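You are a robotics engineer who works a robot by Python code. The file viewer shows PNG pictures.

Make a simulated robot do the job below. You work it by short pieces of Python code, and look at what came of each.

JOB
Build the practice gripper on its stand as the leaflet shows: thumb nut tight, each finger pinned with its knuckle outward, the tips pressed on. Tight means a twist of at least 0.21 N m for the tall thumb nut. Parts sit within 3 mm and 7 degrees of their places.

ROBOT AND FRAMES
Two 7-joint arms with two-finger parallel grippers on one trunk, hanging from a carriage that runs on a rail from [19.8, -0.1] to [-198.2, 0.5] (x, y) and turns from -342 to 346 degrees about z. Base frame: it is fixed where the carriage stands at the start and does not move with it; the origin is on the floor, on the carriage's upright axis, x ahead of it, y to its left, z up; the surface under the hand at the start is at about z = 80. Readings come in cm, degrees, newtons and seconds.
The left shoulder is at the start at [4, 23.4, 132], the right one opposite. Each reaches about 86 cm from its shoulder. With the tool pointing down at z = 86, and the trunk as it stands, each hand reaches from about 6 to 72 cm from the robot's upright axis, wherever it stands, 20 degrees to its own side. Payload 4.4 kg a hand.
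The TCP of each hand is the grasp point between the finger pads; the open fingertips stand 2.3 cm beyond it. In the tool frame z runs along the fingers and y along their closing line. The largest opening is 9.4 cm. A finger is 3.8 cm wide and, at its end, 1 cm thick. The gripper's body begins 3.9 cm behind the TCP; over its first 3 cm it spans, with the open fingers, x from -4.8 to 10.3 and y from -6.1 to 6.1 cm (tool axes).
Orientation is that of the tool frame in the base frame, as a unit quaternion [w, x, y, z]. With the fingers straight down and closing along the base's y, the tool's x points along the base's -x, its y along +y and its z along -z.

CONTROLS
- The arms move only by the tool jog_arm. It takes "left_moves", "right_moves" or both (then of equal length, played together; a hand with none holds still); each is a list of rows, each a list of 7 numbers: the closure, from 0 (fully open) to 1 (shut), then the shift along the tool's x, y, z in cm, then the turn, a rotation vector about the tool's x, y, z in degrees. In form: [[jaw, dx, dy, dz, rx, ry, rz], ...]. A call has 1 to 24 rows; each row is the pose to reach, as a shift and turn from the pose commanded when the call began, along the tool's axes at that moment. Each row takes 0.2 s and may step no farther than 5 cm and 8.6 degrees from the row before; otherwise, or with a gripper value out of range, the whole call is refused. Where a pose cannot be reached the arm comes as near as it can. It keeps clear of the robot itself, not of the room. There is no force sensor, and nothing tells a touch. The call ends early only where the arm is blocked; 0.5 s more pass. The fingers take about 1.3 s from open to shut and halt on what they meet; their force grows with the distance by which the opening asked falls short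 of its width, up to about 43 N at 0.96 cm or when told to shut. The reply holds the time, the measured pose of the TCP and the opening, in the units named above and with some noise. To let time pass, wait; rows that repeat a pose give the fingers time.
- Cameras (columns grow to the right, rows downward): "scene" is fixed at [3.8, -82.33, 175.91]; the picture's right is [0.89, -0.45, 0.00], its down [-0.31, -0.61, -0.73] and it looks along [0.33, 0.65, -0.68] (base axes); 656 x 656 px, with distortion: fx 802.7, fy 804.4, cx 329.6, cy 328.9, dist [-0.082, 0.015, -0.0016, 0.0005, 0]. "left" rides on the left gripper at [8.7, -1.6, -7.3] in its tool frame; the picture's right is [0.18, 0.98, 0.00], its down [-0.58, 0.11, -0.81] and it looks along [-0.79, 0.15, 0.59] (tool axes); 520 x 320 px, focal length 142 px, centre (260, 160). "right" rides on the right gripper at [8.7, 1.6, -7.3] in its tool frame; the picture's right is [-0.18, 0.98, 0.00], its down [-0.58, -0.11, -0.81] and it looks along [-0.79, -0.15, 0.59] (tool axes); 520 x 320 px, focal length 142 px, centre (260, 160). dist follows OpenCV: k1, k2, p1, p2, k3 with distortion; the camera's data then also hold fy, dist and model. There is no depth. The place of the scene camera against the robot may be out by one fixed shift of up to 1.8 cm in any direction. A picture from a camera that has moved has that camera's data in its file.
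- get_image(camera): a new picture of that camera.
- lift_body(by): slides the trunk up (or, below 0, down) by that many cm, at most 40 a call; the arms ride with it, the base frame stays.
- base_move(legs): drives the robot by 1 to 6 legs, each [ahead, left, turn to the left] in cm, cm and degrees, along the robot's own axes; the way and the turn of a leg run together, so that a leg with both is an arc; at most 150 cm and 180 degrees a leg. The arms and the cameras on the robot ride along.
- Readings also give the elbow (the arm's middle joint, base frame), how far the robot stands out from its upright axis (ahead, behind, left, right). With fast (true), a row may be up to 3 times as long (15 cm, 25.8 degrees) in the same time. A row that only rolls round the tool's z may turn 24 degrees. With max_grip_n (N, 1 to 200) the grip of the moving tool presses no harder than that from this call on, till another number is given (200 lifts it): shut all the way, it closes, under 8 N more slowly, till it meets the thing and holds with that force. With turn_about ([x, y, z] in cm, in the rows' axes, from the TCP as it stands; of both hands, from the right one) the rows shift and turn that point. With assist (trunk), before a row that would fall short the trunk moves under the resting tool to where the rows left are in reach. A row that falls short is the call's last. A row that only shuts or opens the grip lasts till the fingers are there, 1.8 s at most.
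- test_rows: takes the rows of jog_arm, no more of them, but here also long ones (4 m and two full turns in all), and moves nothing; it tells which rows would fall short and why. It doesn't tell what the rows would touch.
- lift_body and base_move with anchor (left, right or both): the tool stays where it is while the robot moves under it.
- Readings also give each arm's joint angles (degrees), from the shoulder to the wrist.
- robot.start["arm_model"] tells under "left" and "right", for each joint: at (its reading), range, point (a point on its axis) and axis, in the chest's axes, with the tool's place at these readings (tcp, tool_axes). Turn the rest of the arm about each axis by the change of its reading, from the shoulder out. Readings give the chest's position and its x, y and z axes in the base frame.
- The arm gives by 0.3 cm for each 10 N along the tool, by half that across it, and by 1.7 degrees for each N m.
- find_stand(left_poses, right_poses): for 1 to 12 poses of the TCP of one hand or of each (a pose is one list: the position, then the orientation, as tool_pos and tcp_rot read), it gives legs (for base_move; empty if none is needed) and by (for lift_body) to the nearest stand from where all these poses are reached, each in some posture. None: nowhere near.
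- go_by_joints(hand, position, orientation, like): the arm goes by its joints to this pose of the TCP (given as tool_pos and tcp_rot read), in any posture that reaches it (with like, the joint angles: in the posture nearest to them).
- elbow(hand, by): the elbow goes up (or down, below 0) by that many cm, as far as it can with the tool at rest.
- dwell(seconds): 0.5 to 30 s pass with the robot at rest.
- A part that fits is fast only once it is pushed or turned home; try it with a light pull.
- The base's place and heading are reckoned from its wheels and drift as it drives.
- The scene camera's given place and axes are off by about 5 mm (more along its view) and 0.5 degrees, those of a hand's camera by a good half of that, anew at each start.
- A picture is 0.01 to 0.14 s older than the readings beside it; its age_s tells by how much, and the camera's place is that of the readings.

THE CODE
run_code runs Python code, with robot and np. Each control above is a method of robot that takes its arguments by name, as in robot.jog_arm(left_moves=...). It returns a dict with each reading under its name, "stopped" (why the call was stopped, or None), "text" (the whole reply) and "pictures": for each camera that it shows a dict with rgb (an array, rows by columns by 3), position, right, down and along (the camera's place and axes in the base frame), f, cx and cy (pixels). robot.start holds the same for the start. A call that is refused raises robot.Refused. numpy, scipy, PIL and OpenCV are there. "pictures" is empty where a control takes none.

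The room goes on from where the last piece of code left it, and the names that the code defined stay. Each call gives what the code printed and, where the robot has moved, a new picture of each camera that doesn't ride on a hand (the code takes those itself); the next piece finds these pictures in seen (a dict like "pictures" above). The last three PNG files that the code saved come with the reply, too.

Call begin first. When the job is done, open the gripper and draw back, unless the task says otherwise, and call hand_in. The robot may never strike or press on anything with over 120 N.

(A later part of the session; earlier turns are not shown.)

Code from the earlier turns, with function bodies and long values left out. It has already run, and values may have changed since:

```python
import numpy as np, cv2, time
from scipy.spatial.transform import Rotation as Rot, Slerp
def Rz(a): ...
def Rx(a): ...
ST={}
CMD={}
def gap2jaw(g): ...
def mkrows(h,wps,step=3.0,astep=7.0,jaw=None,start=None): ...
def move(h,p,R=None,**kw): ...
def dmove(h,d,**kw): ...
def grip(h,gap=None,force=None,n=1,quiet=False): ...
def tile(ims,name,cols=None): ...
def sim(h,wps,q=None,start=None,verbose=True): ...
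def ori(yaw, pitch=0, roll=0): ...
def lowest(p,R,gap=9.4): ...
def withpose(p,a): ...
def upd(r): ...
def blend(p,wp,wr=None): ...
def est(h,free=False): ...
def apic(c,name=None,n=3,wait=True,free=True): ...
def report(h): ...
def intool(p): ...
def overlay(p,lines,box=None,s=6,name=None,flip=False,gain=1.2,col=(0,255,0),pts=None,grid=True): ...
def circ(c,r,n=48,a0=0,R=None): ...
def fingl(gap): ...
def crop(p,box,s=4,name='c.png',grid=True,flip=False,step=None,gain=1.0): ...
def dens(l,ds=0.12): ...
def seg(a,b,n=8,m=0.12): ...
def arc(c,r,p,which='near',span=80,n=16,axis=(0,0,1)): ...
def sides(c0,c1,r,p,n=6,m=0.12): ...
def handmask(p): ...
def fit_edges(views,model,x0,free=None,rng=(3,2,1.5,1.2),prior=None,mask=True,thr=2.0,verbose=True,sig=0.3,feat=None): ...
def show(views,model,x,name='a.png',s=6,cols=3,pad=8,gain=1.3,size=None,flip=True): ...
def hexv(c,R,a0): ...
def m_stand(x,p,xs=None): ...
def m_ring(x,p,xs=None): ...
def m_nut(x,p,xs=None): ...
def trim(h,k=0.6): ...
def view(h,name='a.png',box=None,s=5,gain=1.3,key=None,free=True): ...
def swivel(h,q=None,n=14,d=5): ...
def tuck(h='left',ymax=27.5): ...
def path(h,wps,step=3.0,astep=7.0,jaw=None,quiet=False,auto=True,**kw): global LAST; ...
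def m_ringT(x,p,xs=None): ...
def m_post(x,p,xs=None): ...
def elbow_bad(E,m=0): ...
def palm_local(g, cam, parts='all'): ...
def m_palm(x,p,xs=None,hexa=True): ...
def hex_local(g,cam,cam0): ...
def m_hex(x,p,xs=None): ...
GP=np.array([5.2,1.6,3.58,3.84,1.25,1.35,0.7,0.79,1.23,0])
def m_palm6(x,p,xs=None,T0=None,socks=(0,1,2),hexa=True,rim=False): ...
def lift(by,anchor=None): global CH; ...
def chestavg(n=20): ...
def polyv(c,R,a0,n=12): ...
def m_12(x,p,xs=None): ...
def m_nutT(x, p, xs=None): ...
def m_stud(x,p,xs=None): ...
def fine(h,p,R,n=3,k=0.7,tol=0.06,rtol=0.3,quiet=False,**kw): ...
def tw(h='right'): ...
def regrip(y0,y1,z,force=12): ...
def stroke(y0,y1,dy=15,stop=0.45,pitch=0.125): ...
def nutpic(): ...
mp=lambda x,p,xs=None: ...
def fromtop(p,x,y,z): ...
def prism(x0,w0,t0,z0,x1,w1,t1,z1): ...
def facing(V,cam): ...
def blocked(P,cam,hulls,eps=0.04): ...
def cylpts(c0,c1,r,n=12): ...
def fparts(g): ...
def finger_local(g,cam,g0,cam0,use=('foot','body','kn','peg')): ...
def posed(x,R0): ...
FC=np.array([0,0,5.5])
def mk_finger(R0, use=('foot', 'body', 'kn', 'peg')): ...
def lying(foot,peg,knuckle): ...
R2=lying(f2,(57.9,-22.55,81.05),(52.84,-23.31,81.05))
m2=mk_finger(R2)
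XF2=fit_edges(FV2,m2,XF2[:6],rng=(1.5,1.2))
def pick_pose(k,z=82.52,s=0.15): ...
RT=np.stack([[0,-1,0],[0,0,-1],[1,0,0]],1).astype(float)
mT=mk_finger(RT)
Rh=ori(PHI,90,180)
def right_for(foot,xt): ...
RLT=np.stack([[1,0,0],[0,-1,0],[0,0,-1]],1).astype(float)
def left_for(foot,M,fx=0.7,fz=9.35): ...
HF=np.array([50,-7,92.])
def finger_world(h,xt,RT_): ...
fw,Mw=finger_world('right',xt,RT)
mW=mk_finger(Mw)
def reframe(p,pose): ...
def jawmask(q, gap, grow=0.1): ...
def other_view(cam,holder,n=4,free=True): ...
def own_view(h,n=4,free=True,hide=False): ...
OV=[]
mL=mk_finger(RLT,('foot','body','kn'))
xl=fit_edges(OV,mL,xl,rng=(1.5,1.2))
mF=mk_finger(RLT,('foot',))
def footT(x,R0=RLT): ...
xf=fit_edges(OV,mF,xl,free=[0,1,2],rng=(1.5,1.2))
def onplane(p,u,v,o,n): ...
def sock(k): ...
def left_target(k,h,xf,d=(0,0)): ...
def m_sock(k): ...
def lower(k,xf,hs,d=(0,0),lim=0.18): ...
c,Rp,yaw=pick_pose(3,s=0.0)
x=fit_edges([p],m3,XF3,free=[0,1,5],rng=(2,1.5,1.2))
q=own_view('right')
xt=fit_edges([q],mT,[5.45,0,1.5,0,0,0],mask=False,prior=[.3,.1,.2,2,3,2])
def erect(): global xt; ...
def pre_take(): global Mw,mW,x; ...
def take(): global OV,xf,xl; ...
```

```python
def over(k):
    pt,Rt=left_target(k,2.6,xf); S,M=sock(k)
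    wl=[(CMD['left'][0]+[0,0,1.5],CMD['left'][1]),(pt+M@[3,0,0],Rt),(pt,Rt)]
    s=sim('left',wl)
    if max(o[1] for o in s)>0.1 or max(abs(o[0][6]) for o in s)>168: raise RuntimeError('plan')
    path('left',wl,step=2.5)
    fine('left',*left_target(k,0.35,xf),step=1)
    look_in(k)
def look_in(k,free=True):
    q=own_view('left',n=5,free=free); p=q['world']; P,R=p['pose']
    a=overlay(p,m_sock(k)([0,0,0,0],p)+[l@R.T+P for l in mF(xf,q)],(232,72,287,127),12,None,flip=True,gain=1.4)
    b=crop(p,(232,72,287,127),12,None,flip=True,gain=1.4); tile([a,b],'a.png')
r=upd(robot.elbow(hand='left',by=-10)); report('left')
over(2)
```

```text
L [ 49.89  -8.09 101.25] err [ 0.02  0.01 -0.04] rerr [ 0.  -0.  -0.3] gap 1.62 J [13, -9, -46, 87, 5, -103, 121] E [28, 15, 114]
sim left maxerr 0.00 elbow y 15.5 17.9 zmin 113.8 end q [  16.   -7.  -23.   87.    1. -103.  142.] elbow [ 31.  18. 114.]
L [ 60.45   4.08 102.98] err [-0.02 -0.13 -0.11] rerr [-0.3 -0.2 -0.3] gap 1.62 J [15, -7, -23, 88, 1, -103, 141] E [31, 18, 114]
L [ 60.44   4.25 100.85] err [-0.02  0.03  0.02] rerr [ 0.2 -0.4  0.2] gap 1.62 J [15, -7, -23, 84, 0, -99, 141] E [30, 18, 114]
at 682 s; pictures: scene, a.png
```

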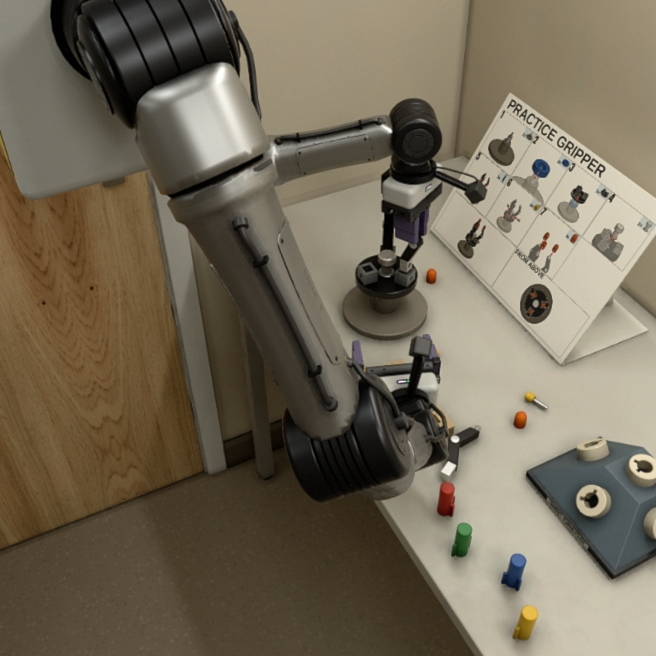

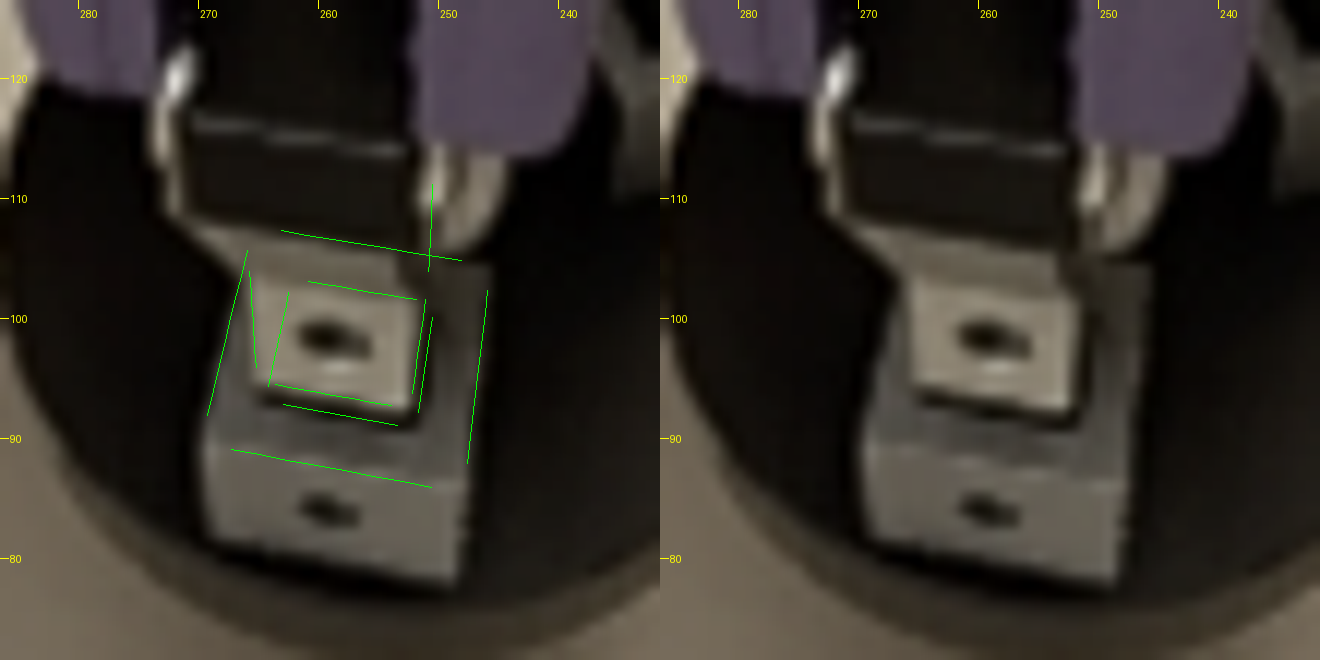

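```python
def m_sock_vis(k):
    m=m_sock(k)
    def mm(x,p,xs=None):
        L=m(x,p); S,M=sock(k); M=Rz(x[3])@M; S=S+np.array(x[:3]); a,b=GP[4:6]
        ex=[seg(S+M@[a,s*b,0],S+M@[a,s*b,-2.1],6) for s in(-1,1)]
        return [L[0],L[1],L[2],L[5]]+ex
    return mm
def rel_err(k):
    q=own_view('left',n=5); p=q['world']; P,R=p['pose']; S,M=sock(k)
    xs=fit_edges([p],m_sock_vis(k),[0,0,0,0],free=[0,1],rng=(1.5,1.2),mask=False)
    xx=fit_edges([q],mF,xf,free=[0,1],rng=(1.5,1.2),verbose=False)
    f=P+R@footT(xx)[0]; e=M.T@(f-S-xs[:3]); print('foot-socket (r,t,h)',e,'socket shift',xs[:2])
    return e
e=rel_err(2)
d=np.array([0,0.])-e[:2]*0.9
move('left',*left_target(2,0.35,xf,d)); e=rel_err(2); print(d)
look_in(2)
```

```text
fit [-0.03  0.11  0.    0.  ] sd [0.02 0.01] medpx 0.25 n 42
foot-socket (r,t,h) [ 0.2  -0.21  0.4 ] socket shift [-0.03  0.11]
L [ 60.48   4.46 100.9 ] err [-0.07 -0.    0.07] rerr [ 0.1 -0.2  0. ] gap 1.62 J [15, -7, -22, 84, 0, -100, 141] E [31, 18, 114]
fit [0.01 0.01 0.   0.  ] sd [0.02 0.02] medpx 0.29 n 44
foot-socket (r,t,h) [-0.04  0.16  0.4 ] socket shift [0.01 0.01]
[-0.18  0.19]
at 684 s; pictures: scene, a.png
```

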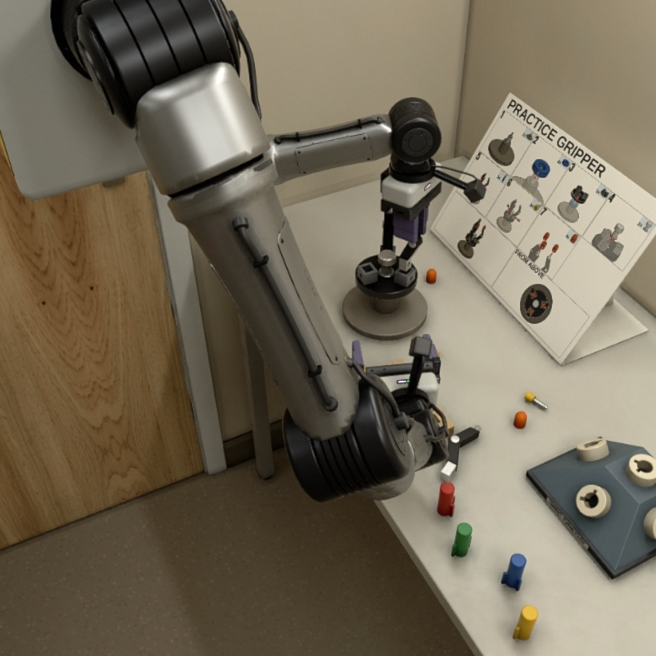

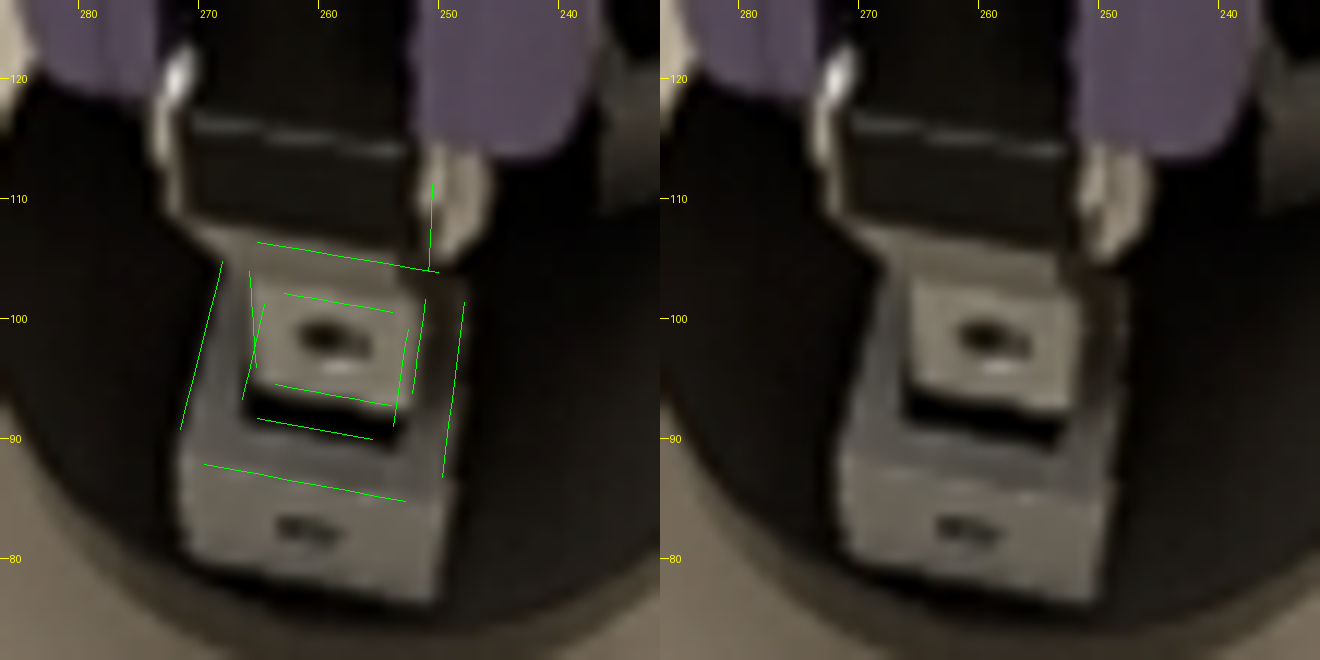

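```python
def rel_err(k):
    q=own_view('left',n=5); p=q['world']; P,R=p['pose']; S,M=sock(k)
    xs=fit_edges([p],m_sock_vis(k),[0,0,0,0],free=[0,1],rng=(1.5,1.2,1.0),mask=False)
    f=P+R@footT(xf)[0]; e=M.T@(f-S-xs[:3]); print('foot-socket (r,t,h)',e,'socket shift',xs[:2])
    return e
d=np.array([-0.1,0.05])
move('left',*left_target(2,0.3,xf,d)); e=rel_err(2)
look_in(2)
```

```text
L [ 60.41   4.36 100.74] err [-0.06  0.03 -0.05] rerr [ 0.1 -0.2  0. ] gap 1.62 J [15, -7, -22, 84, 0, -99, 141] E [30, 17, 114]
fit [ 0.06 -0.01  0.    0.  ] sd [0.02 0.02] medpx 0.38 n 43
foot-socket (r,t,h) [-0.15  0.01  0.24] socket shift [ 0.06 -0.01]
at 685 s; pictures: scene, a.png
```

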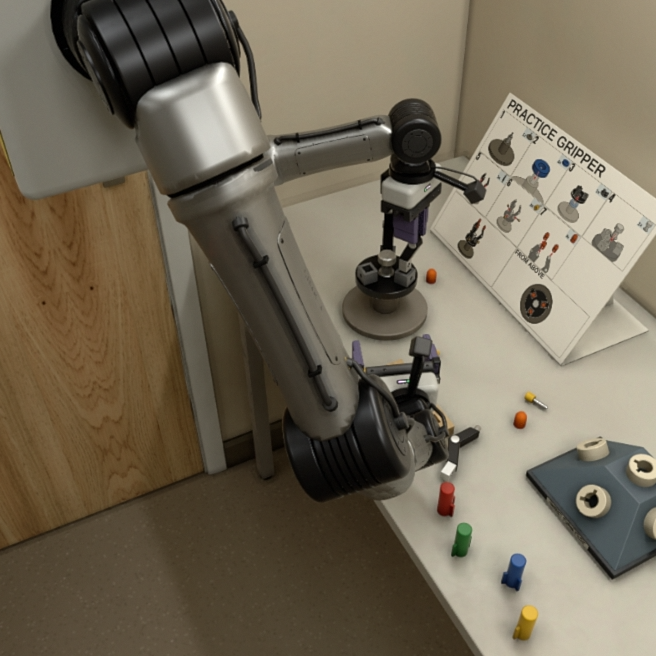

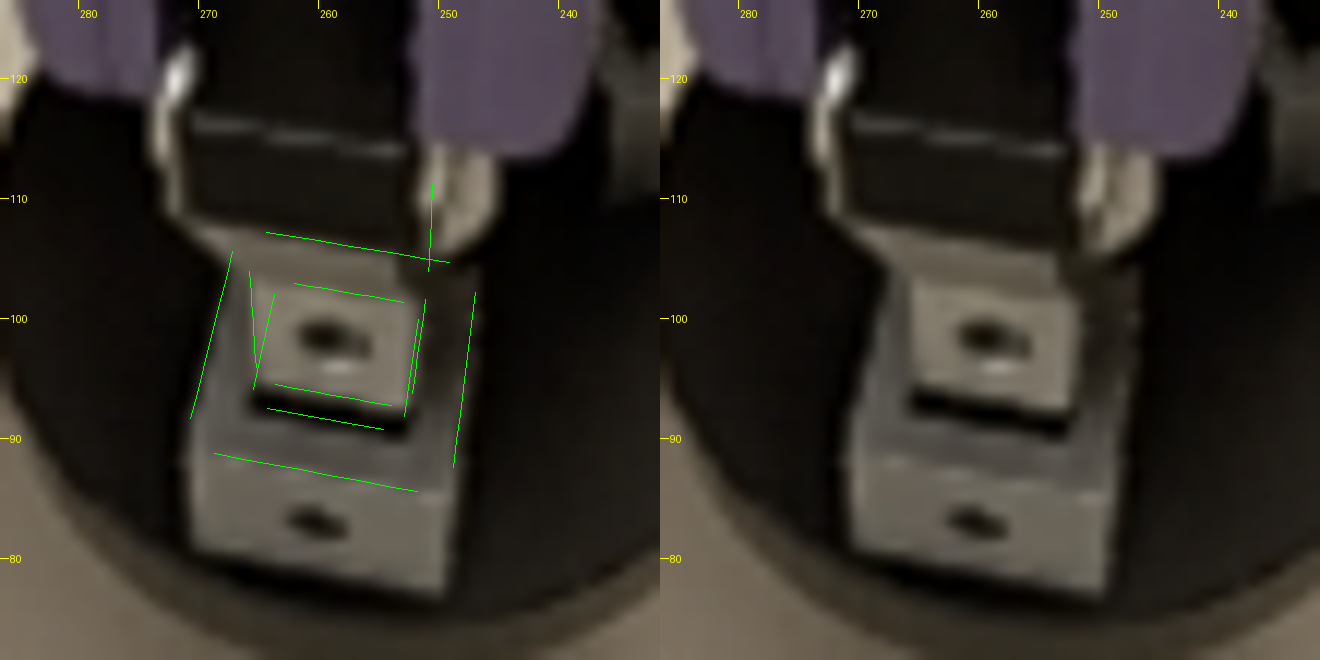

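```python
d=np.array([-0.01,0.05])
ok=lower(2,xf,(0.25,0.1,-0.1,-0.3,-0.6,-1.0,-1.5,-1.9),d)
look_in(2,False)
```

```text
h 0.25 err(r,t,z) [-0.08 -0.08  0.02] rot [0.3 0.  0. ]
h 0.10 err(r,t,z) [ 0.01 -0.05  0.02] rot [ 0.2  0.  -0. ]
h -0.10 err(r,t,z) [ 0.04 -0.08  0.05] rot [ 0.3 -0.  -0. ]
h -0.30 err(r,t,z) [ 0.   -0.02  0.03] rot [0.3 0.1 0.1]
h -0.60 err(r,t,z) [-0.03 -0.03 -0.03] rot [0.2 0.  0. ]
h -1.00 err(r,t,z) [-0.   -0.08 -0.01] rot [ 0.2 -0.   0. ]
h -1.50 err(r,t,z) [ 0.09  0.03 -0.  ] rot [0.1 0.1 0. ]
h -1.90 err(r,t,z) [0.09 0.07 0.09] rot [0.1 0.3 0. ]
at 691 s; pictures: scene, a.png
```

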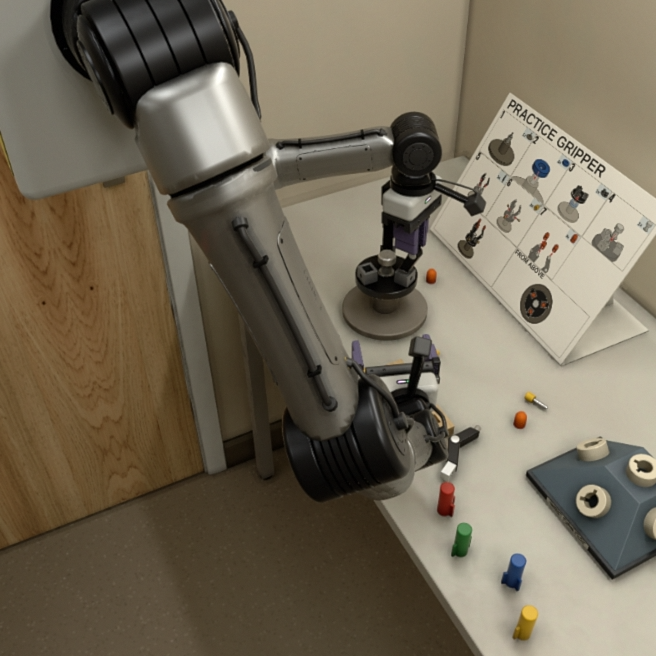

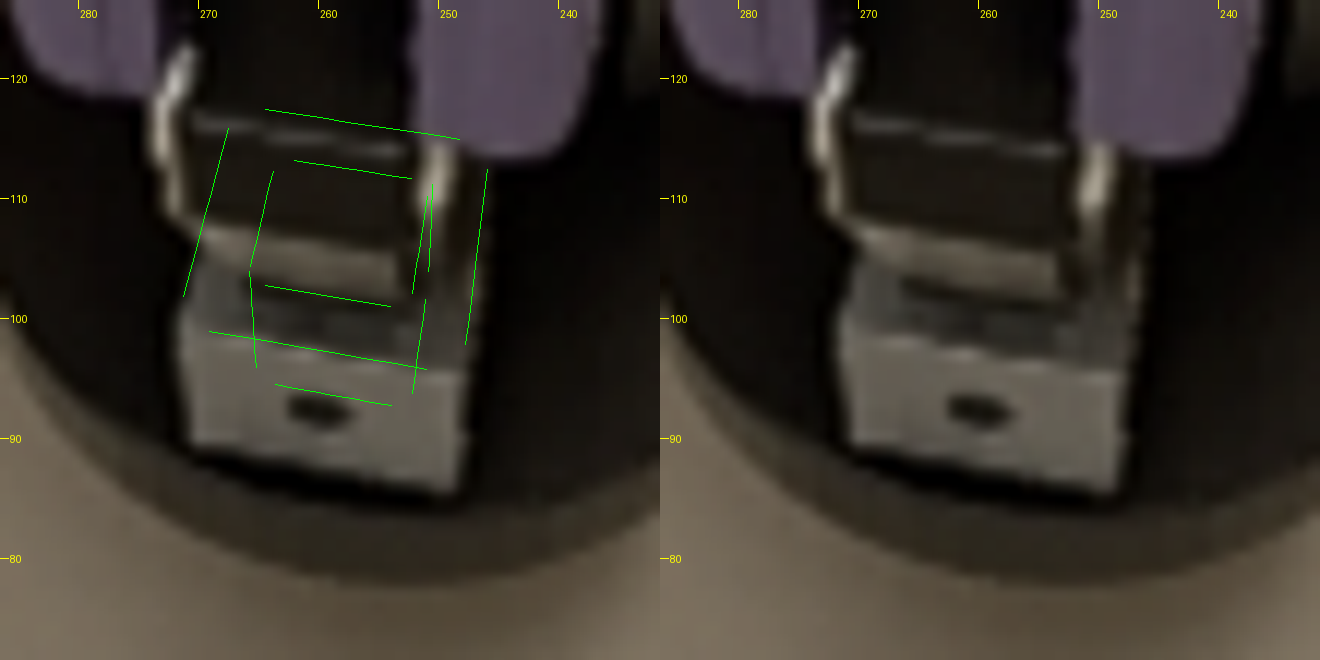

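```python
def home(k,d):
    ok=lower(k,xf,(-2.1,-2.25,-2.4,-2.55),d,lim=0.22)
    P,R=est('left'); f,Mt=footT(xf); print('foot z',(P+R@f)[2])
    if (P+R@f)[2]>89.25: raise RuntimeError('not home')
    move('left',CMD['left'][0]*[1,1,0]+[0,0,P[2]-0.03],CMD['left'][1],quiet=True)
    grip('left',3.6)
    dmove('left',(0,0,5.5),step=1.5); dmove('left',(0,0,2.3))
home(2,d)
c,Rp,yaw=pick_pose(2,s=0.0); print(c,yaw)
wr=[((48,-14,96),ori(70,70,170)),((48,-18,98),ori(70,40,150)),((48,-26,96),Rp),(c+[0,0,9],Rp)]
s=sim('right',wr); print(min(lowest(*w,gap=4) for w in mkrows('right',wr)))
grip('right',3.0)
for w in wr: move('right',*w,astep=6,quiet=True)
fine('right',c+[0,0,5.5],Rp)
p=apic('right'); x=fit_edges([p],m2,XF2,free=[0,1,5],rng=(2,1.5,1.2)); print(XF2)
o,M=posed(x,R2); P,R=p['pose']; print('foot in tool',R.T@(o-M@FC-P))
overlay(p,m2(x,p)+[circ((45.48,-32.11,85.43),1.0)],(170,0,350,190),5,'a.png',flip=True,gain=1.6)
```

```text
h -2.10 err(r,t,z) [ 0.08 -0.01  0.03] rot [0.1 0.3 0. ]
h -2.25 err(r,t,z) [0.07 0.01 0.05] rot [0.  0.3 0.1]
h -2.40 err(r,t,z) [0.07 0.01 0.2 ] rot [0.  0.3 0.1]
h -2.55 err(r,t,z) [0.14 0.06 0.39] rot [-0.1  0.5  0.1]
held up
foot z 89.04524367328
L [60.57  4.22 98.33] err [ 0.06 -0.03  0.03] rerr [ 0.1 -0.3  0. ] gap 3.61 J [15, -7, -23, 80, 1, -95, 142] E [30, 18, 114]
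L [ 60.38   4.2  103.81] err [-0.13 -0.05  0.02] rerr [ 0.1 -0.3 -0. ] gap 3.61 J [16, -7, -23, 89, 1, -104, 142] E [31, 18, 114]
L [ 60.32   4.06 106.21] err [-0.19 -0.19  0.12] rerr [ 0.1 -0.3  0. ] gap 3.61 J [16, -8, -23, 92, 0, -108, 142] E [31, 17, 114]
[ 48.19 -27.73  82.52] 209.51215811749944
sim right maxerr 0.00 elbow y -51.1 -43.0 zmin 117.7 end q [  70.   37. -142.   97.   48.  -34. -118.] elbow [ 46. -44. 136.]
88.00680716761963
R [ 48.06 -12.32  91.53] err [-0.12  0.02 -0.08] rerr [ 0.1  0.4 -0.3] gap 3.02 J [11, 32, -65, 65, -3, 51, -155] E [26, -41, 116]
R [ 48.27 -27.63  88.04] err [0.08 0.1  0.02] rerr [-0.1  0.4 -0.1] gap 3.02 J [55, 41, -124, 90, 49, -40, -132] E [42, -46, 131]
fit [ 53.04 -25.02  81.1    2.4    0.78   1.1 ] sd [0.01 0.01 0.13] medpx 0.34 n 126
[ 52.98 -25.02  81.1    2.4    0.78   1.31]
foot in tool [-0.    0.07  7.  ]
at 708 s; pictures: scene, a.png
```

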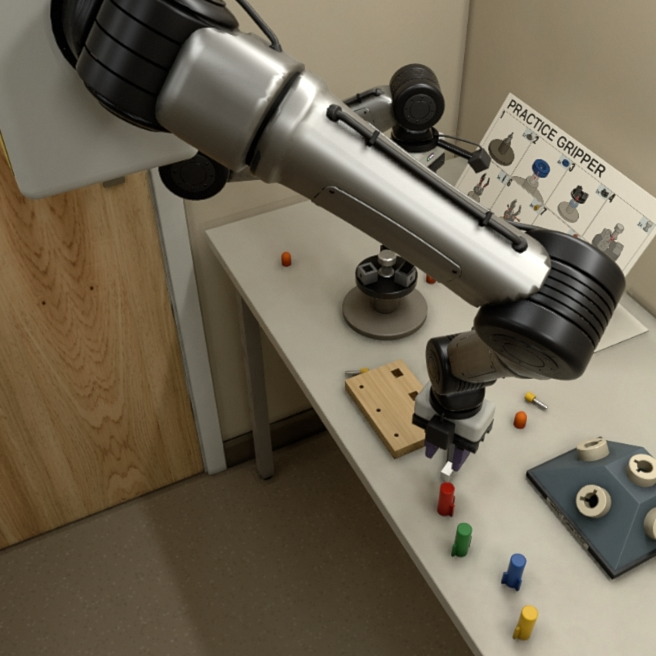

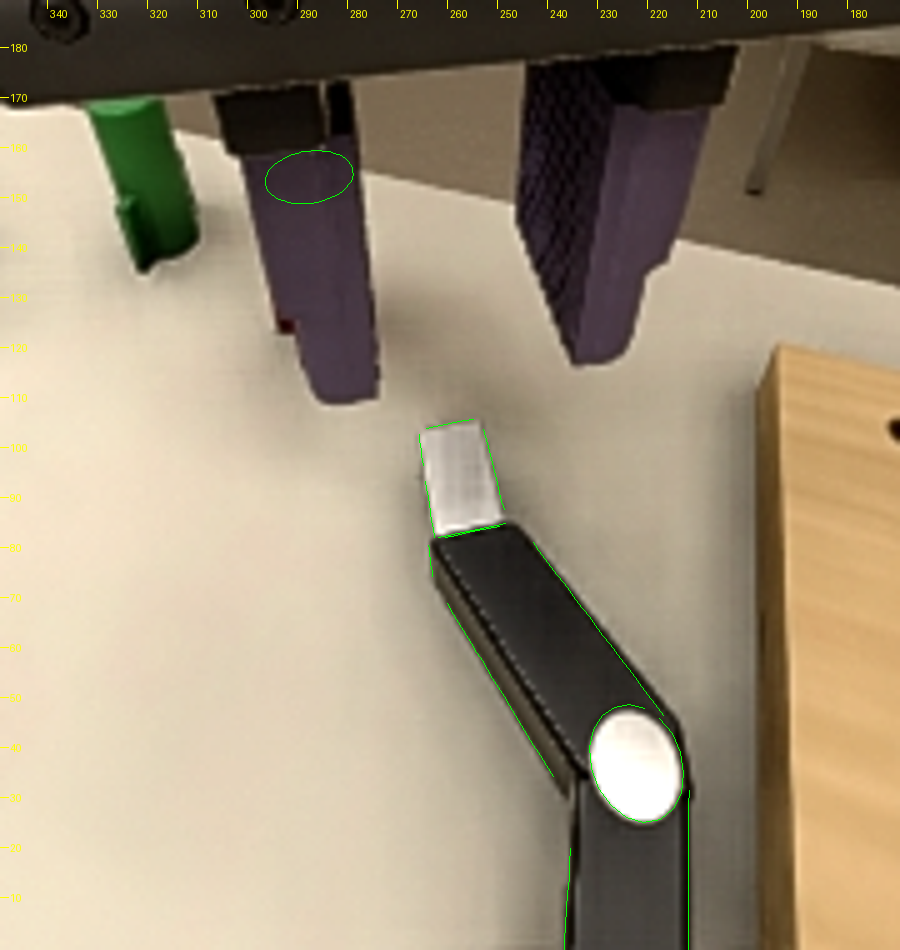

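```python
move('right',c+[0,0,1.2],Rp,step=0.8)
fine('right',c+[0,0,0.05],Rp,step=0.5)
grip('right',None,force=30)
if not 1.3<ST['right_finger_gap']<1.5: raise RuntimeError('odd gap')
dmove('right',(0,0,2.5),step=0.6)
q=own_view('right')
xt=fit_edges([q],mT,[5.45,0,1.5,0,0,0],mask=False,prior=[.3,.1,.2,2,3,2]); 
overlay(q,mT(xt,q),(170,0,350,170),4,'b.png',flip=True,gain=1.6)
move('left',(58,3,106.5),ori(40))
erect(); pre_take()
```

```text
R [ 48.28 -27.57  83.7 ] err [ 0.08  0.17 -0.02] rerr [-0.1  0.4  0.3] gap 3.02 J [51, 36, -124, 80, 51, -35, -135] E [42, -44, 128]
R [ 48.25 -27.67  82.56] err [ 0.06  0.06 -0.01] rerr [ 0.1 -0.   0.1] gap 3.02 J [50, 35, -124, 77, 51, -34, -135] E [41, -43, 127]
R [ 48.25 -27.67  82.56] err [ 0.06  0.06 -0.01] rerr [ 0.1 -0.   0.1] gap 1.36 J [50, 35, -124, 77, 51, -34, -135] E [41, -43, 127]
R [ 48.32 -27.64  85.13] err [0.13 0.09 0.06] rerr [ 0.1 -0.   0.1] gap 1.36 J [52, 38, -123, 83, 49, -37, -134] E [42, -44, 129]
fit [5.65 0.11 1.22 3.79 3.42 1.56] sd [0.01 0.01 0.03 0.36 0.25 0.14] medpx 0.22 n 125
L [ 58.04   2.94 106.55] err [ 0.04 -0.06  0.05] rerr [-0.1 -0.3  0. ] gap 3.61 J [24, 6, -44, 95, 21, -108, 86] E [35, 25, 116]
R [ 48.25 -27.73  92.01] err [ 0.06 -0.    0.01] rerr [0.1 0.  0. ] gap 1.36 J [59, 45, -123, 98, 48, -44, -132] E [42, -48, 133]
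R [49.53 -8.55 91.94] err [ 0.01 -0.09  0.1 ] rerr [0.1 0.1 0.3] gap 1.36 J [13, 28, -66, 64, -4, 48, -155] E [27, -38, 116]
fit [5.61 0.06 1.36 0.58 2.21 2.15] sd [0.02 0.02 0.04 0.5  0.41 0.19] medpx 0.41 n 131
L [ 49.31  -6.89 106.74] err [ 0.04 -0.07  0.08] rerr [-0.2  0.1  0. ] gap 5.0 J [28, 3, -65, 98, 28, -106, 50] E [37, 22, 116]
fit [50.09 -7.07 97.49 -1.26 -0.04 -0.33] sd [0.   0.01 0.01 0.13 0.1  0.34] medpx 0.44 n 241
[50.06 -7.33 97.49  0.    0.    0.  ]
at 733 s; pictures: scene, b.png, a.png
```

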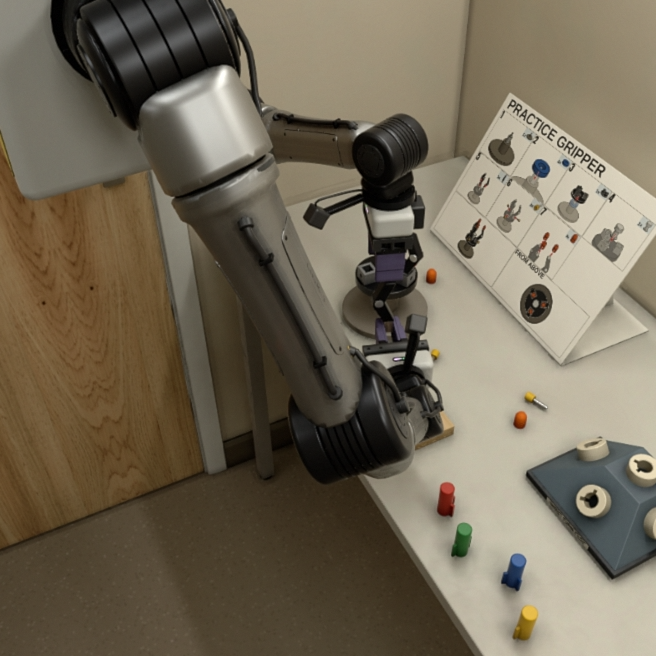

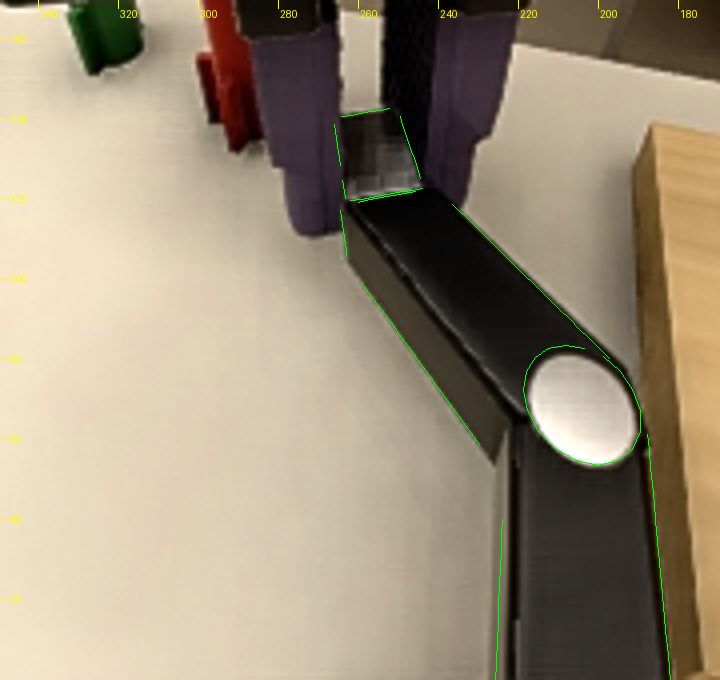

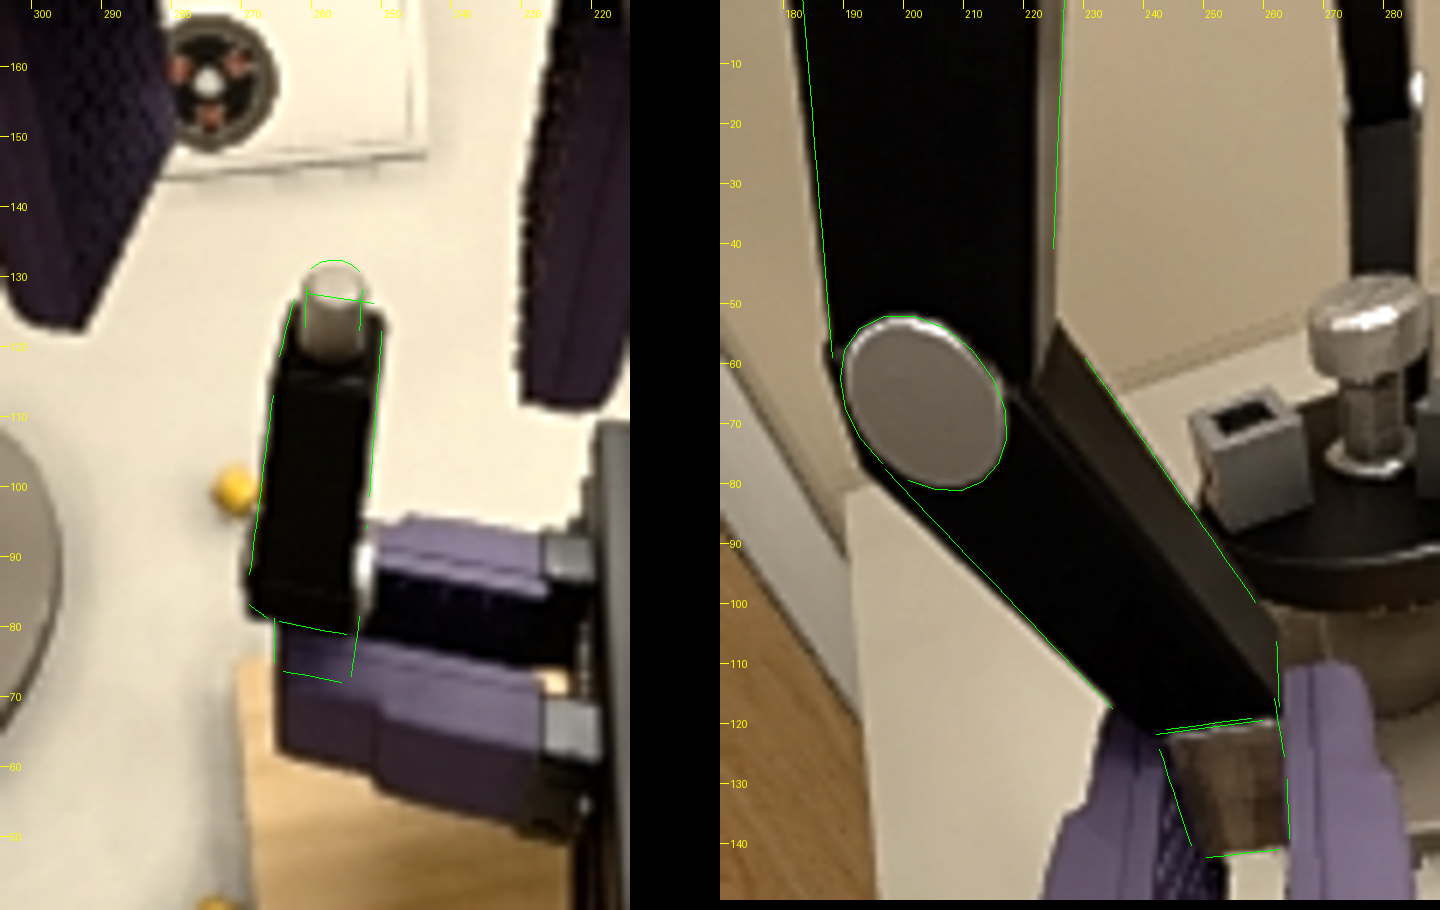

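```python
take()
import shutil; shutil.copy('a.png','b.png')
over(1); e=rel_err(1)
```

```text
L [ 49.53  -6.99 101.37] err [ 0.02 -0.06  0.02] rerr [ 0.1  0.4 -0.3] gap 5.0 J [27, 3, -67, 89, 27, -99, 48] E [36, 22, 116]
L [ 49.54  -6.93 101.38] err [ 0.03 -0.    0.03] rerr [ 0.1  0.3 -0.3] gap 1.65 J [27, 3, -67, 89, 27, -99, 48] E [36, 22, 116]
L [ 49.52  -6.99 101.41] err [ 0.02 -0.07  0.06] rerr [ 0.1  0.3 -0.3] gap 1.62 J [27, 3, -67, 89, 27, -99, 48] E [36, 22, 116]
R [49.59 -8.47 91.93] err [ 0.07 -0.01  0.1 ] rerr [-0.1 -0.1  0. ] gap 3.94 J [13, 28, -66, 64, -4, 48, -155] E [27, -38, 116]
R [ 48.15 -12.19  91.51] err [-0.    0.03 -0.03] rerr [-0.4  0.1  0.1] gap 9.35 J [12, 32, -67, 65, -2, 50, -156] E [26, -41, 117]
L [ 50.    -7.84 101.31] err [ 0.01 -0.   -0.03] rerr [-0.1  0.  -0. ] gap 1.61 J [12, -9, -45, 88, 3, -103, 121] E [28, 15, 114]
fit [-0.63  0.03  3.88 -0.63 -2.18  0.23] sd [0.01 0.01 0.01 0.16 0.1  0.28] medpx 0.29 n 427
fit [-0.62  0.04  3.92 -0.63 -2.18  0.23] sd [0.01 0.01 0.01] medpx 0.19 n 166
all [-0.84  0.09  9.38] foot [-0.83  0.1   9.42]
[-0.82  0.12  9.4 ]
[-0.84 -0.    9.35]
[-0.81  0.08  9.43]
[-0.77  0.03  9.4 ]
[-0.85  0.06  9.42]
sim left maxerr 0.00 elbow y 15.4 34.6 zmin 113.1 end q [  25.   20.  -53.  100.   34. -100.   53.] elbow [ 35.  34. 117.]
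L [ 54.49   8.04 103.34] err [0.01 0.05 0.1 ] rerr [-0.2  0.2  0.1] gap 1.61 J [15, 10, -38, 100, 20, -107, 39] E [30, 29, 114]
L [ 54.5    8.04 101.  ] err [0.01 0.05 0.  ] rerr [ 0.3 -0.1 -0.4] gap 1.61 J [15, 10, -39, 97, 19, -103, 38] E [30, 28, 114]
fit [ 0.04 -0.14  0.    0.  ] sd [0.02 0.01] medpx 0.23 n 42
foot-socket (r,t,h) [ 0.03 -0.14  0.35] socket shift [ 0.04 -0.14]
at 768 s; pictures: scene, b.png, a.png
```

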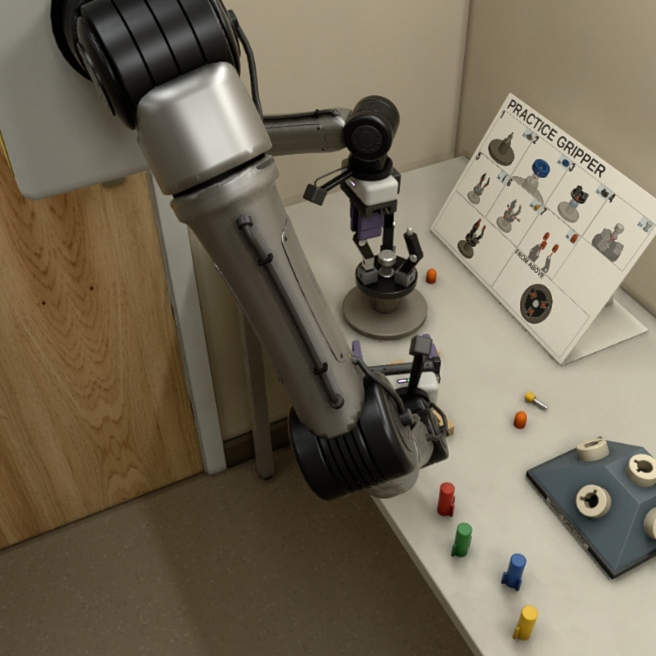

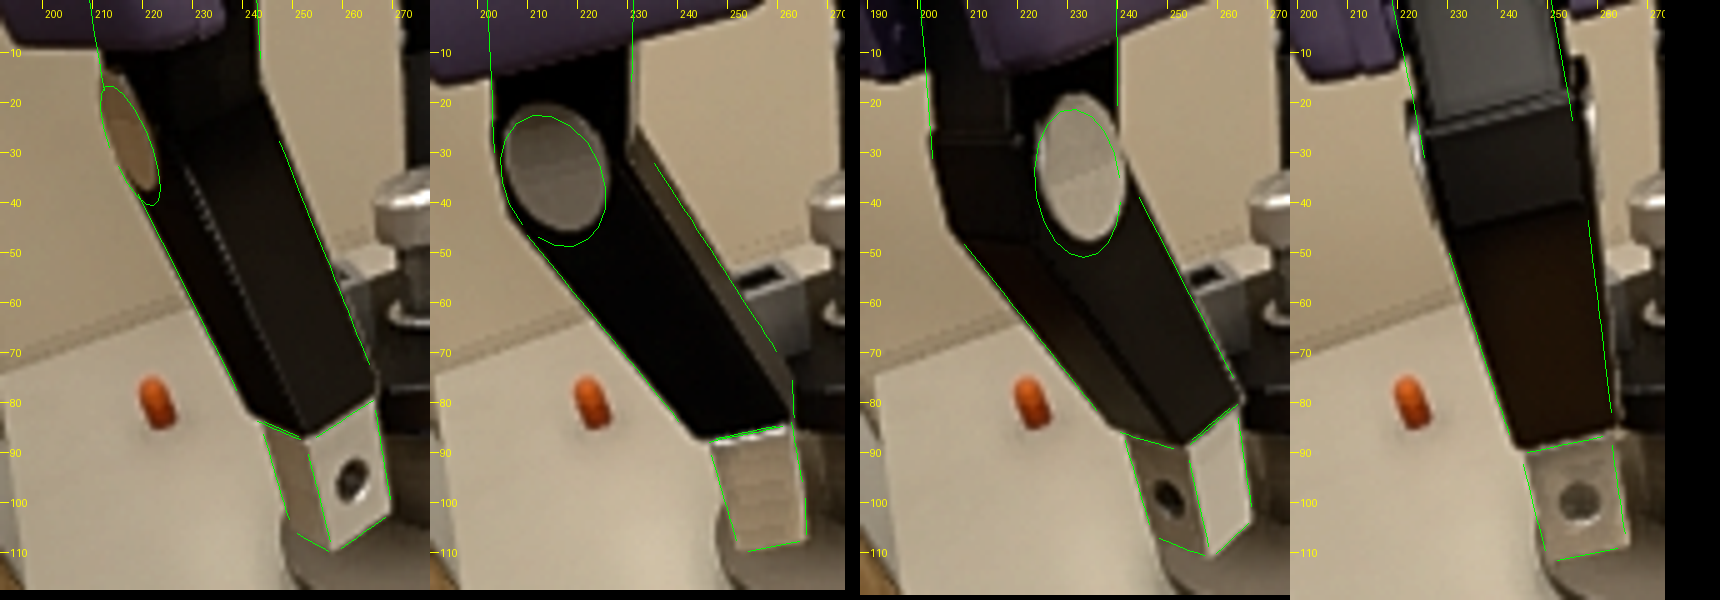

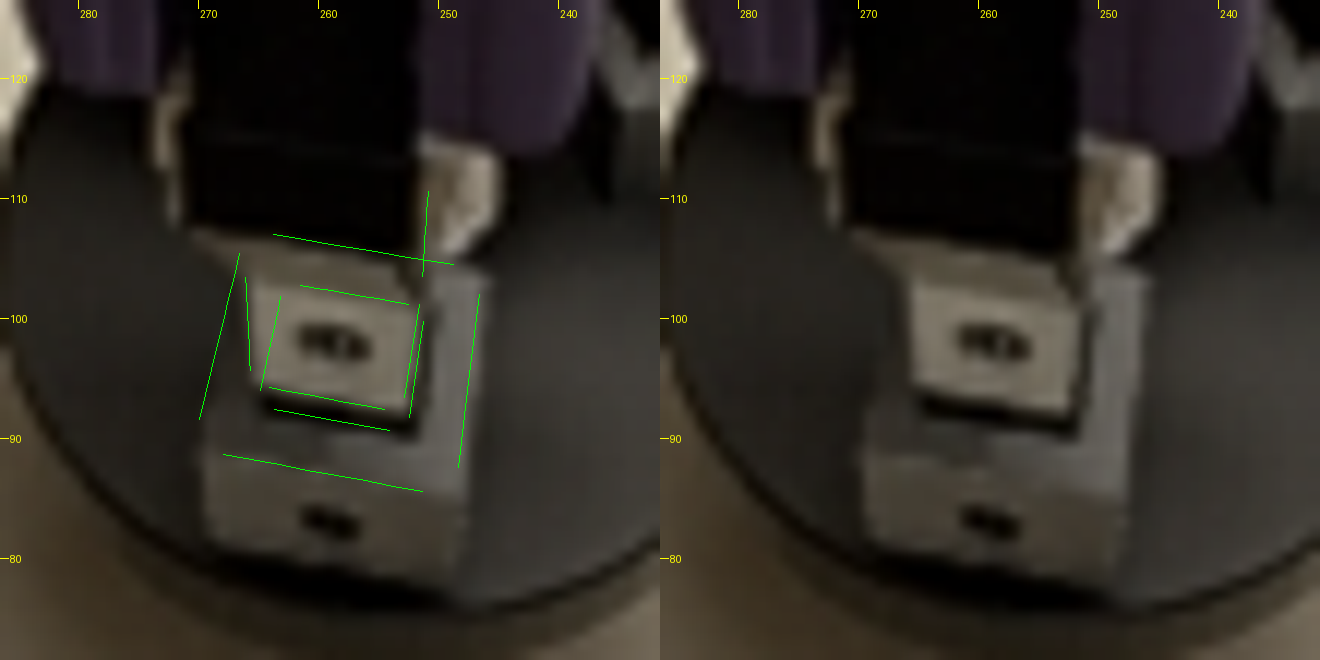

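```python
d=np.array([0,0.09])
move('left',*left_target(1,0.3,xf,d)); e=rel_err(1); look_in(1); shutil.copy('a.png','b.png')
if abs(e[1])<0.08 and abs(e[0])<0.1:
    ok=lower(1,xf,(0.1,-0.1,-0.3,-0.6,-1.0,-1.5,-1.9),d); look_in(1,False)
```

```text
L [ 54.46   7.98 100.93] err [-0.02  0.08 -0.01] rerr [ 0.3 -0.  -0.4] gap 1.61 J [14, 10, -39, 97, 19, -103, 38] E [30, 28, 114]
fit [ 0.08 -0.07  0.    0.  ] sd [0.02 0.01] medpx 0.21 n 41
foot-socket (r,t,h) [ 0.11 -0.06  0.29] socket shift [ 0.08 -0.07]
at 770 s; pictures: scene, a.png, b.png
```

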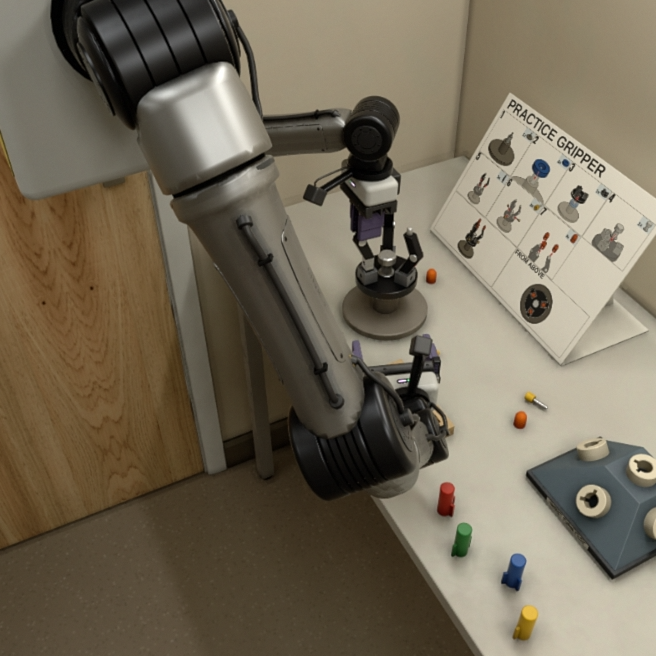

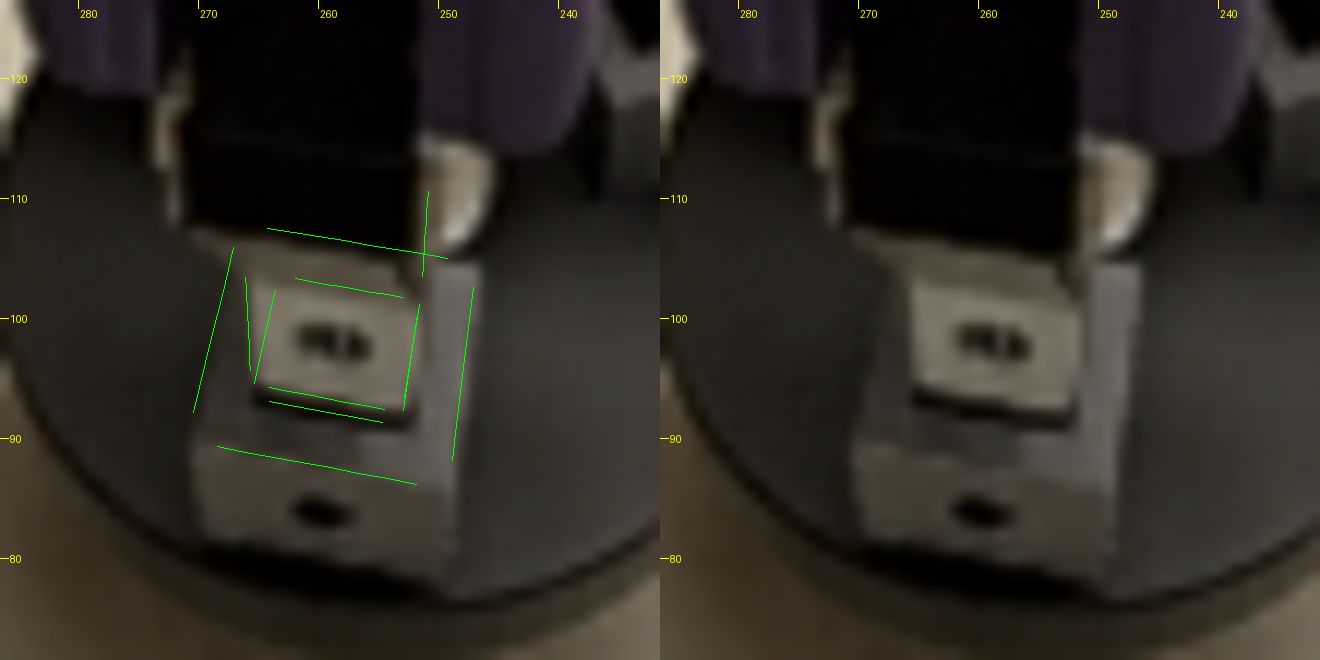

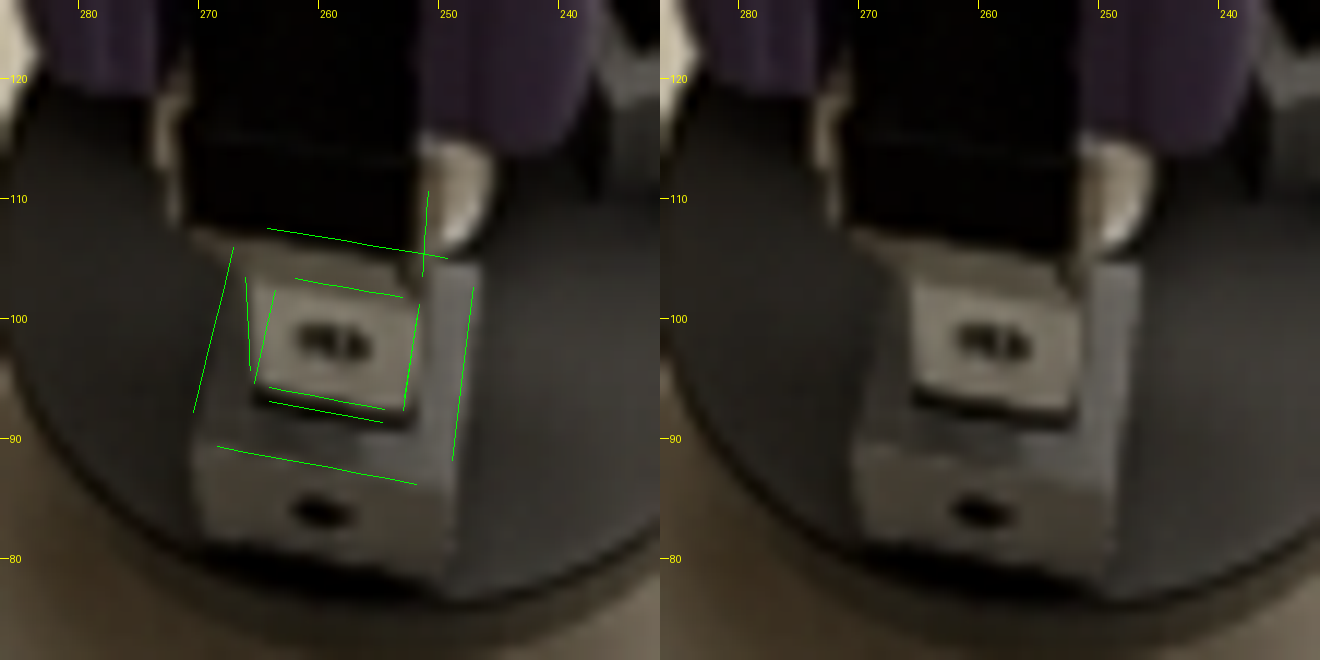

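```python
d=np.array([-0.04,0.10])
ok=lower(1,xf,(0.1,-0.1,-0.3,-0.6,-1.0,-1.5,-1.9),d); look_in(1,False)
if ok: home(1,d)
pR=apic('right',n=3); crop(pR,(180,0,340,130),6,'b.png',gain=1.4)
```

```text
h 0.10 err(r,t,z) [-0.05 -0.09  0.  ] rot [-0.3  0.  -0.4]
h -0.10 err(r,t,z) [ 0.02 -0.1  -0.09] rot [-0.3 -0.1 -0.4]
h -0.30 err(r,t,z) [-0.03 -0.08 -0.06] rot [-0.3  0.  -0.4]
h -0.60 err(r,t,z) [-0.06 -0.04 -0.02] rot [-0.3 -0.2 -0.3]
h -1.00 err(r,t,z) [ 0.03 -0.   -0.03] rot [-0.3 -0.1 -0.3]
h -1.50 err(r,t,z) [-0.1  -0.02 -0.01] rot [-0.5 -0.3 -0.3]
h -1.90 err(r,t,z) [-0.01 -0.09  0.02] rot [-0.2 -0.2 -0.3]
h -2.10 err(r,t,z) [ 0.02 -0.12 -0.03] rot [-0.1 -0.2 -0.3]
h -2.25 err(r,t,z) [-0.   -0.14  0.07] rot [-0.1 -0.2 -0.3]
h -2.40 err(r,t,z) [-0.   -0.14  0.22] rot [-0.2 -0.2 -0.3]
h -2.55 err(r,t,z) [-0.06 -0.06  0.37] rot [-0.4 -0.3 -0.3]
held up
foot z 89.01625596737613
L [54.58  7.84 98.5 ] err [ 0.06 -0.04  0.07] rerr [ 0.3  0.2 -0.4] gap 3.63 J [14, 10, -39, 93, 18, -99, 37] E [30, 28, 113]
L [ 54.47   7.91 103.93] err [-0.06  0.02 -0.01] rerr [ 0.2  0.1 -0.3] gap 3.63 J [15, 10, -38, 101, 20, -108, 39] E [30, 28, 114]
L [ 54.58   7.93 106.29] err [0.06 0.05 0.06] rerr [ 0.2  0.2 -0.3] gap 3.63 J [16, 10, -37, 104, 21, -112, 39] E [31, 28, 114]
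at 780 s; pictures: scene, a.png, b.png
```

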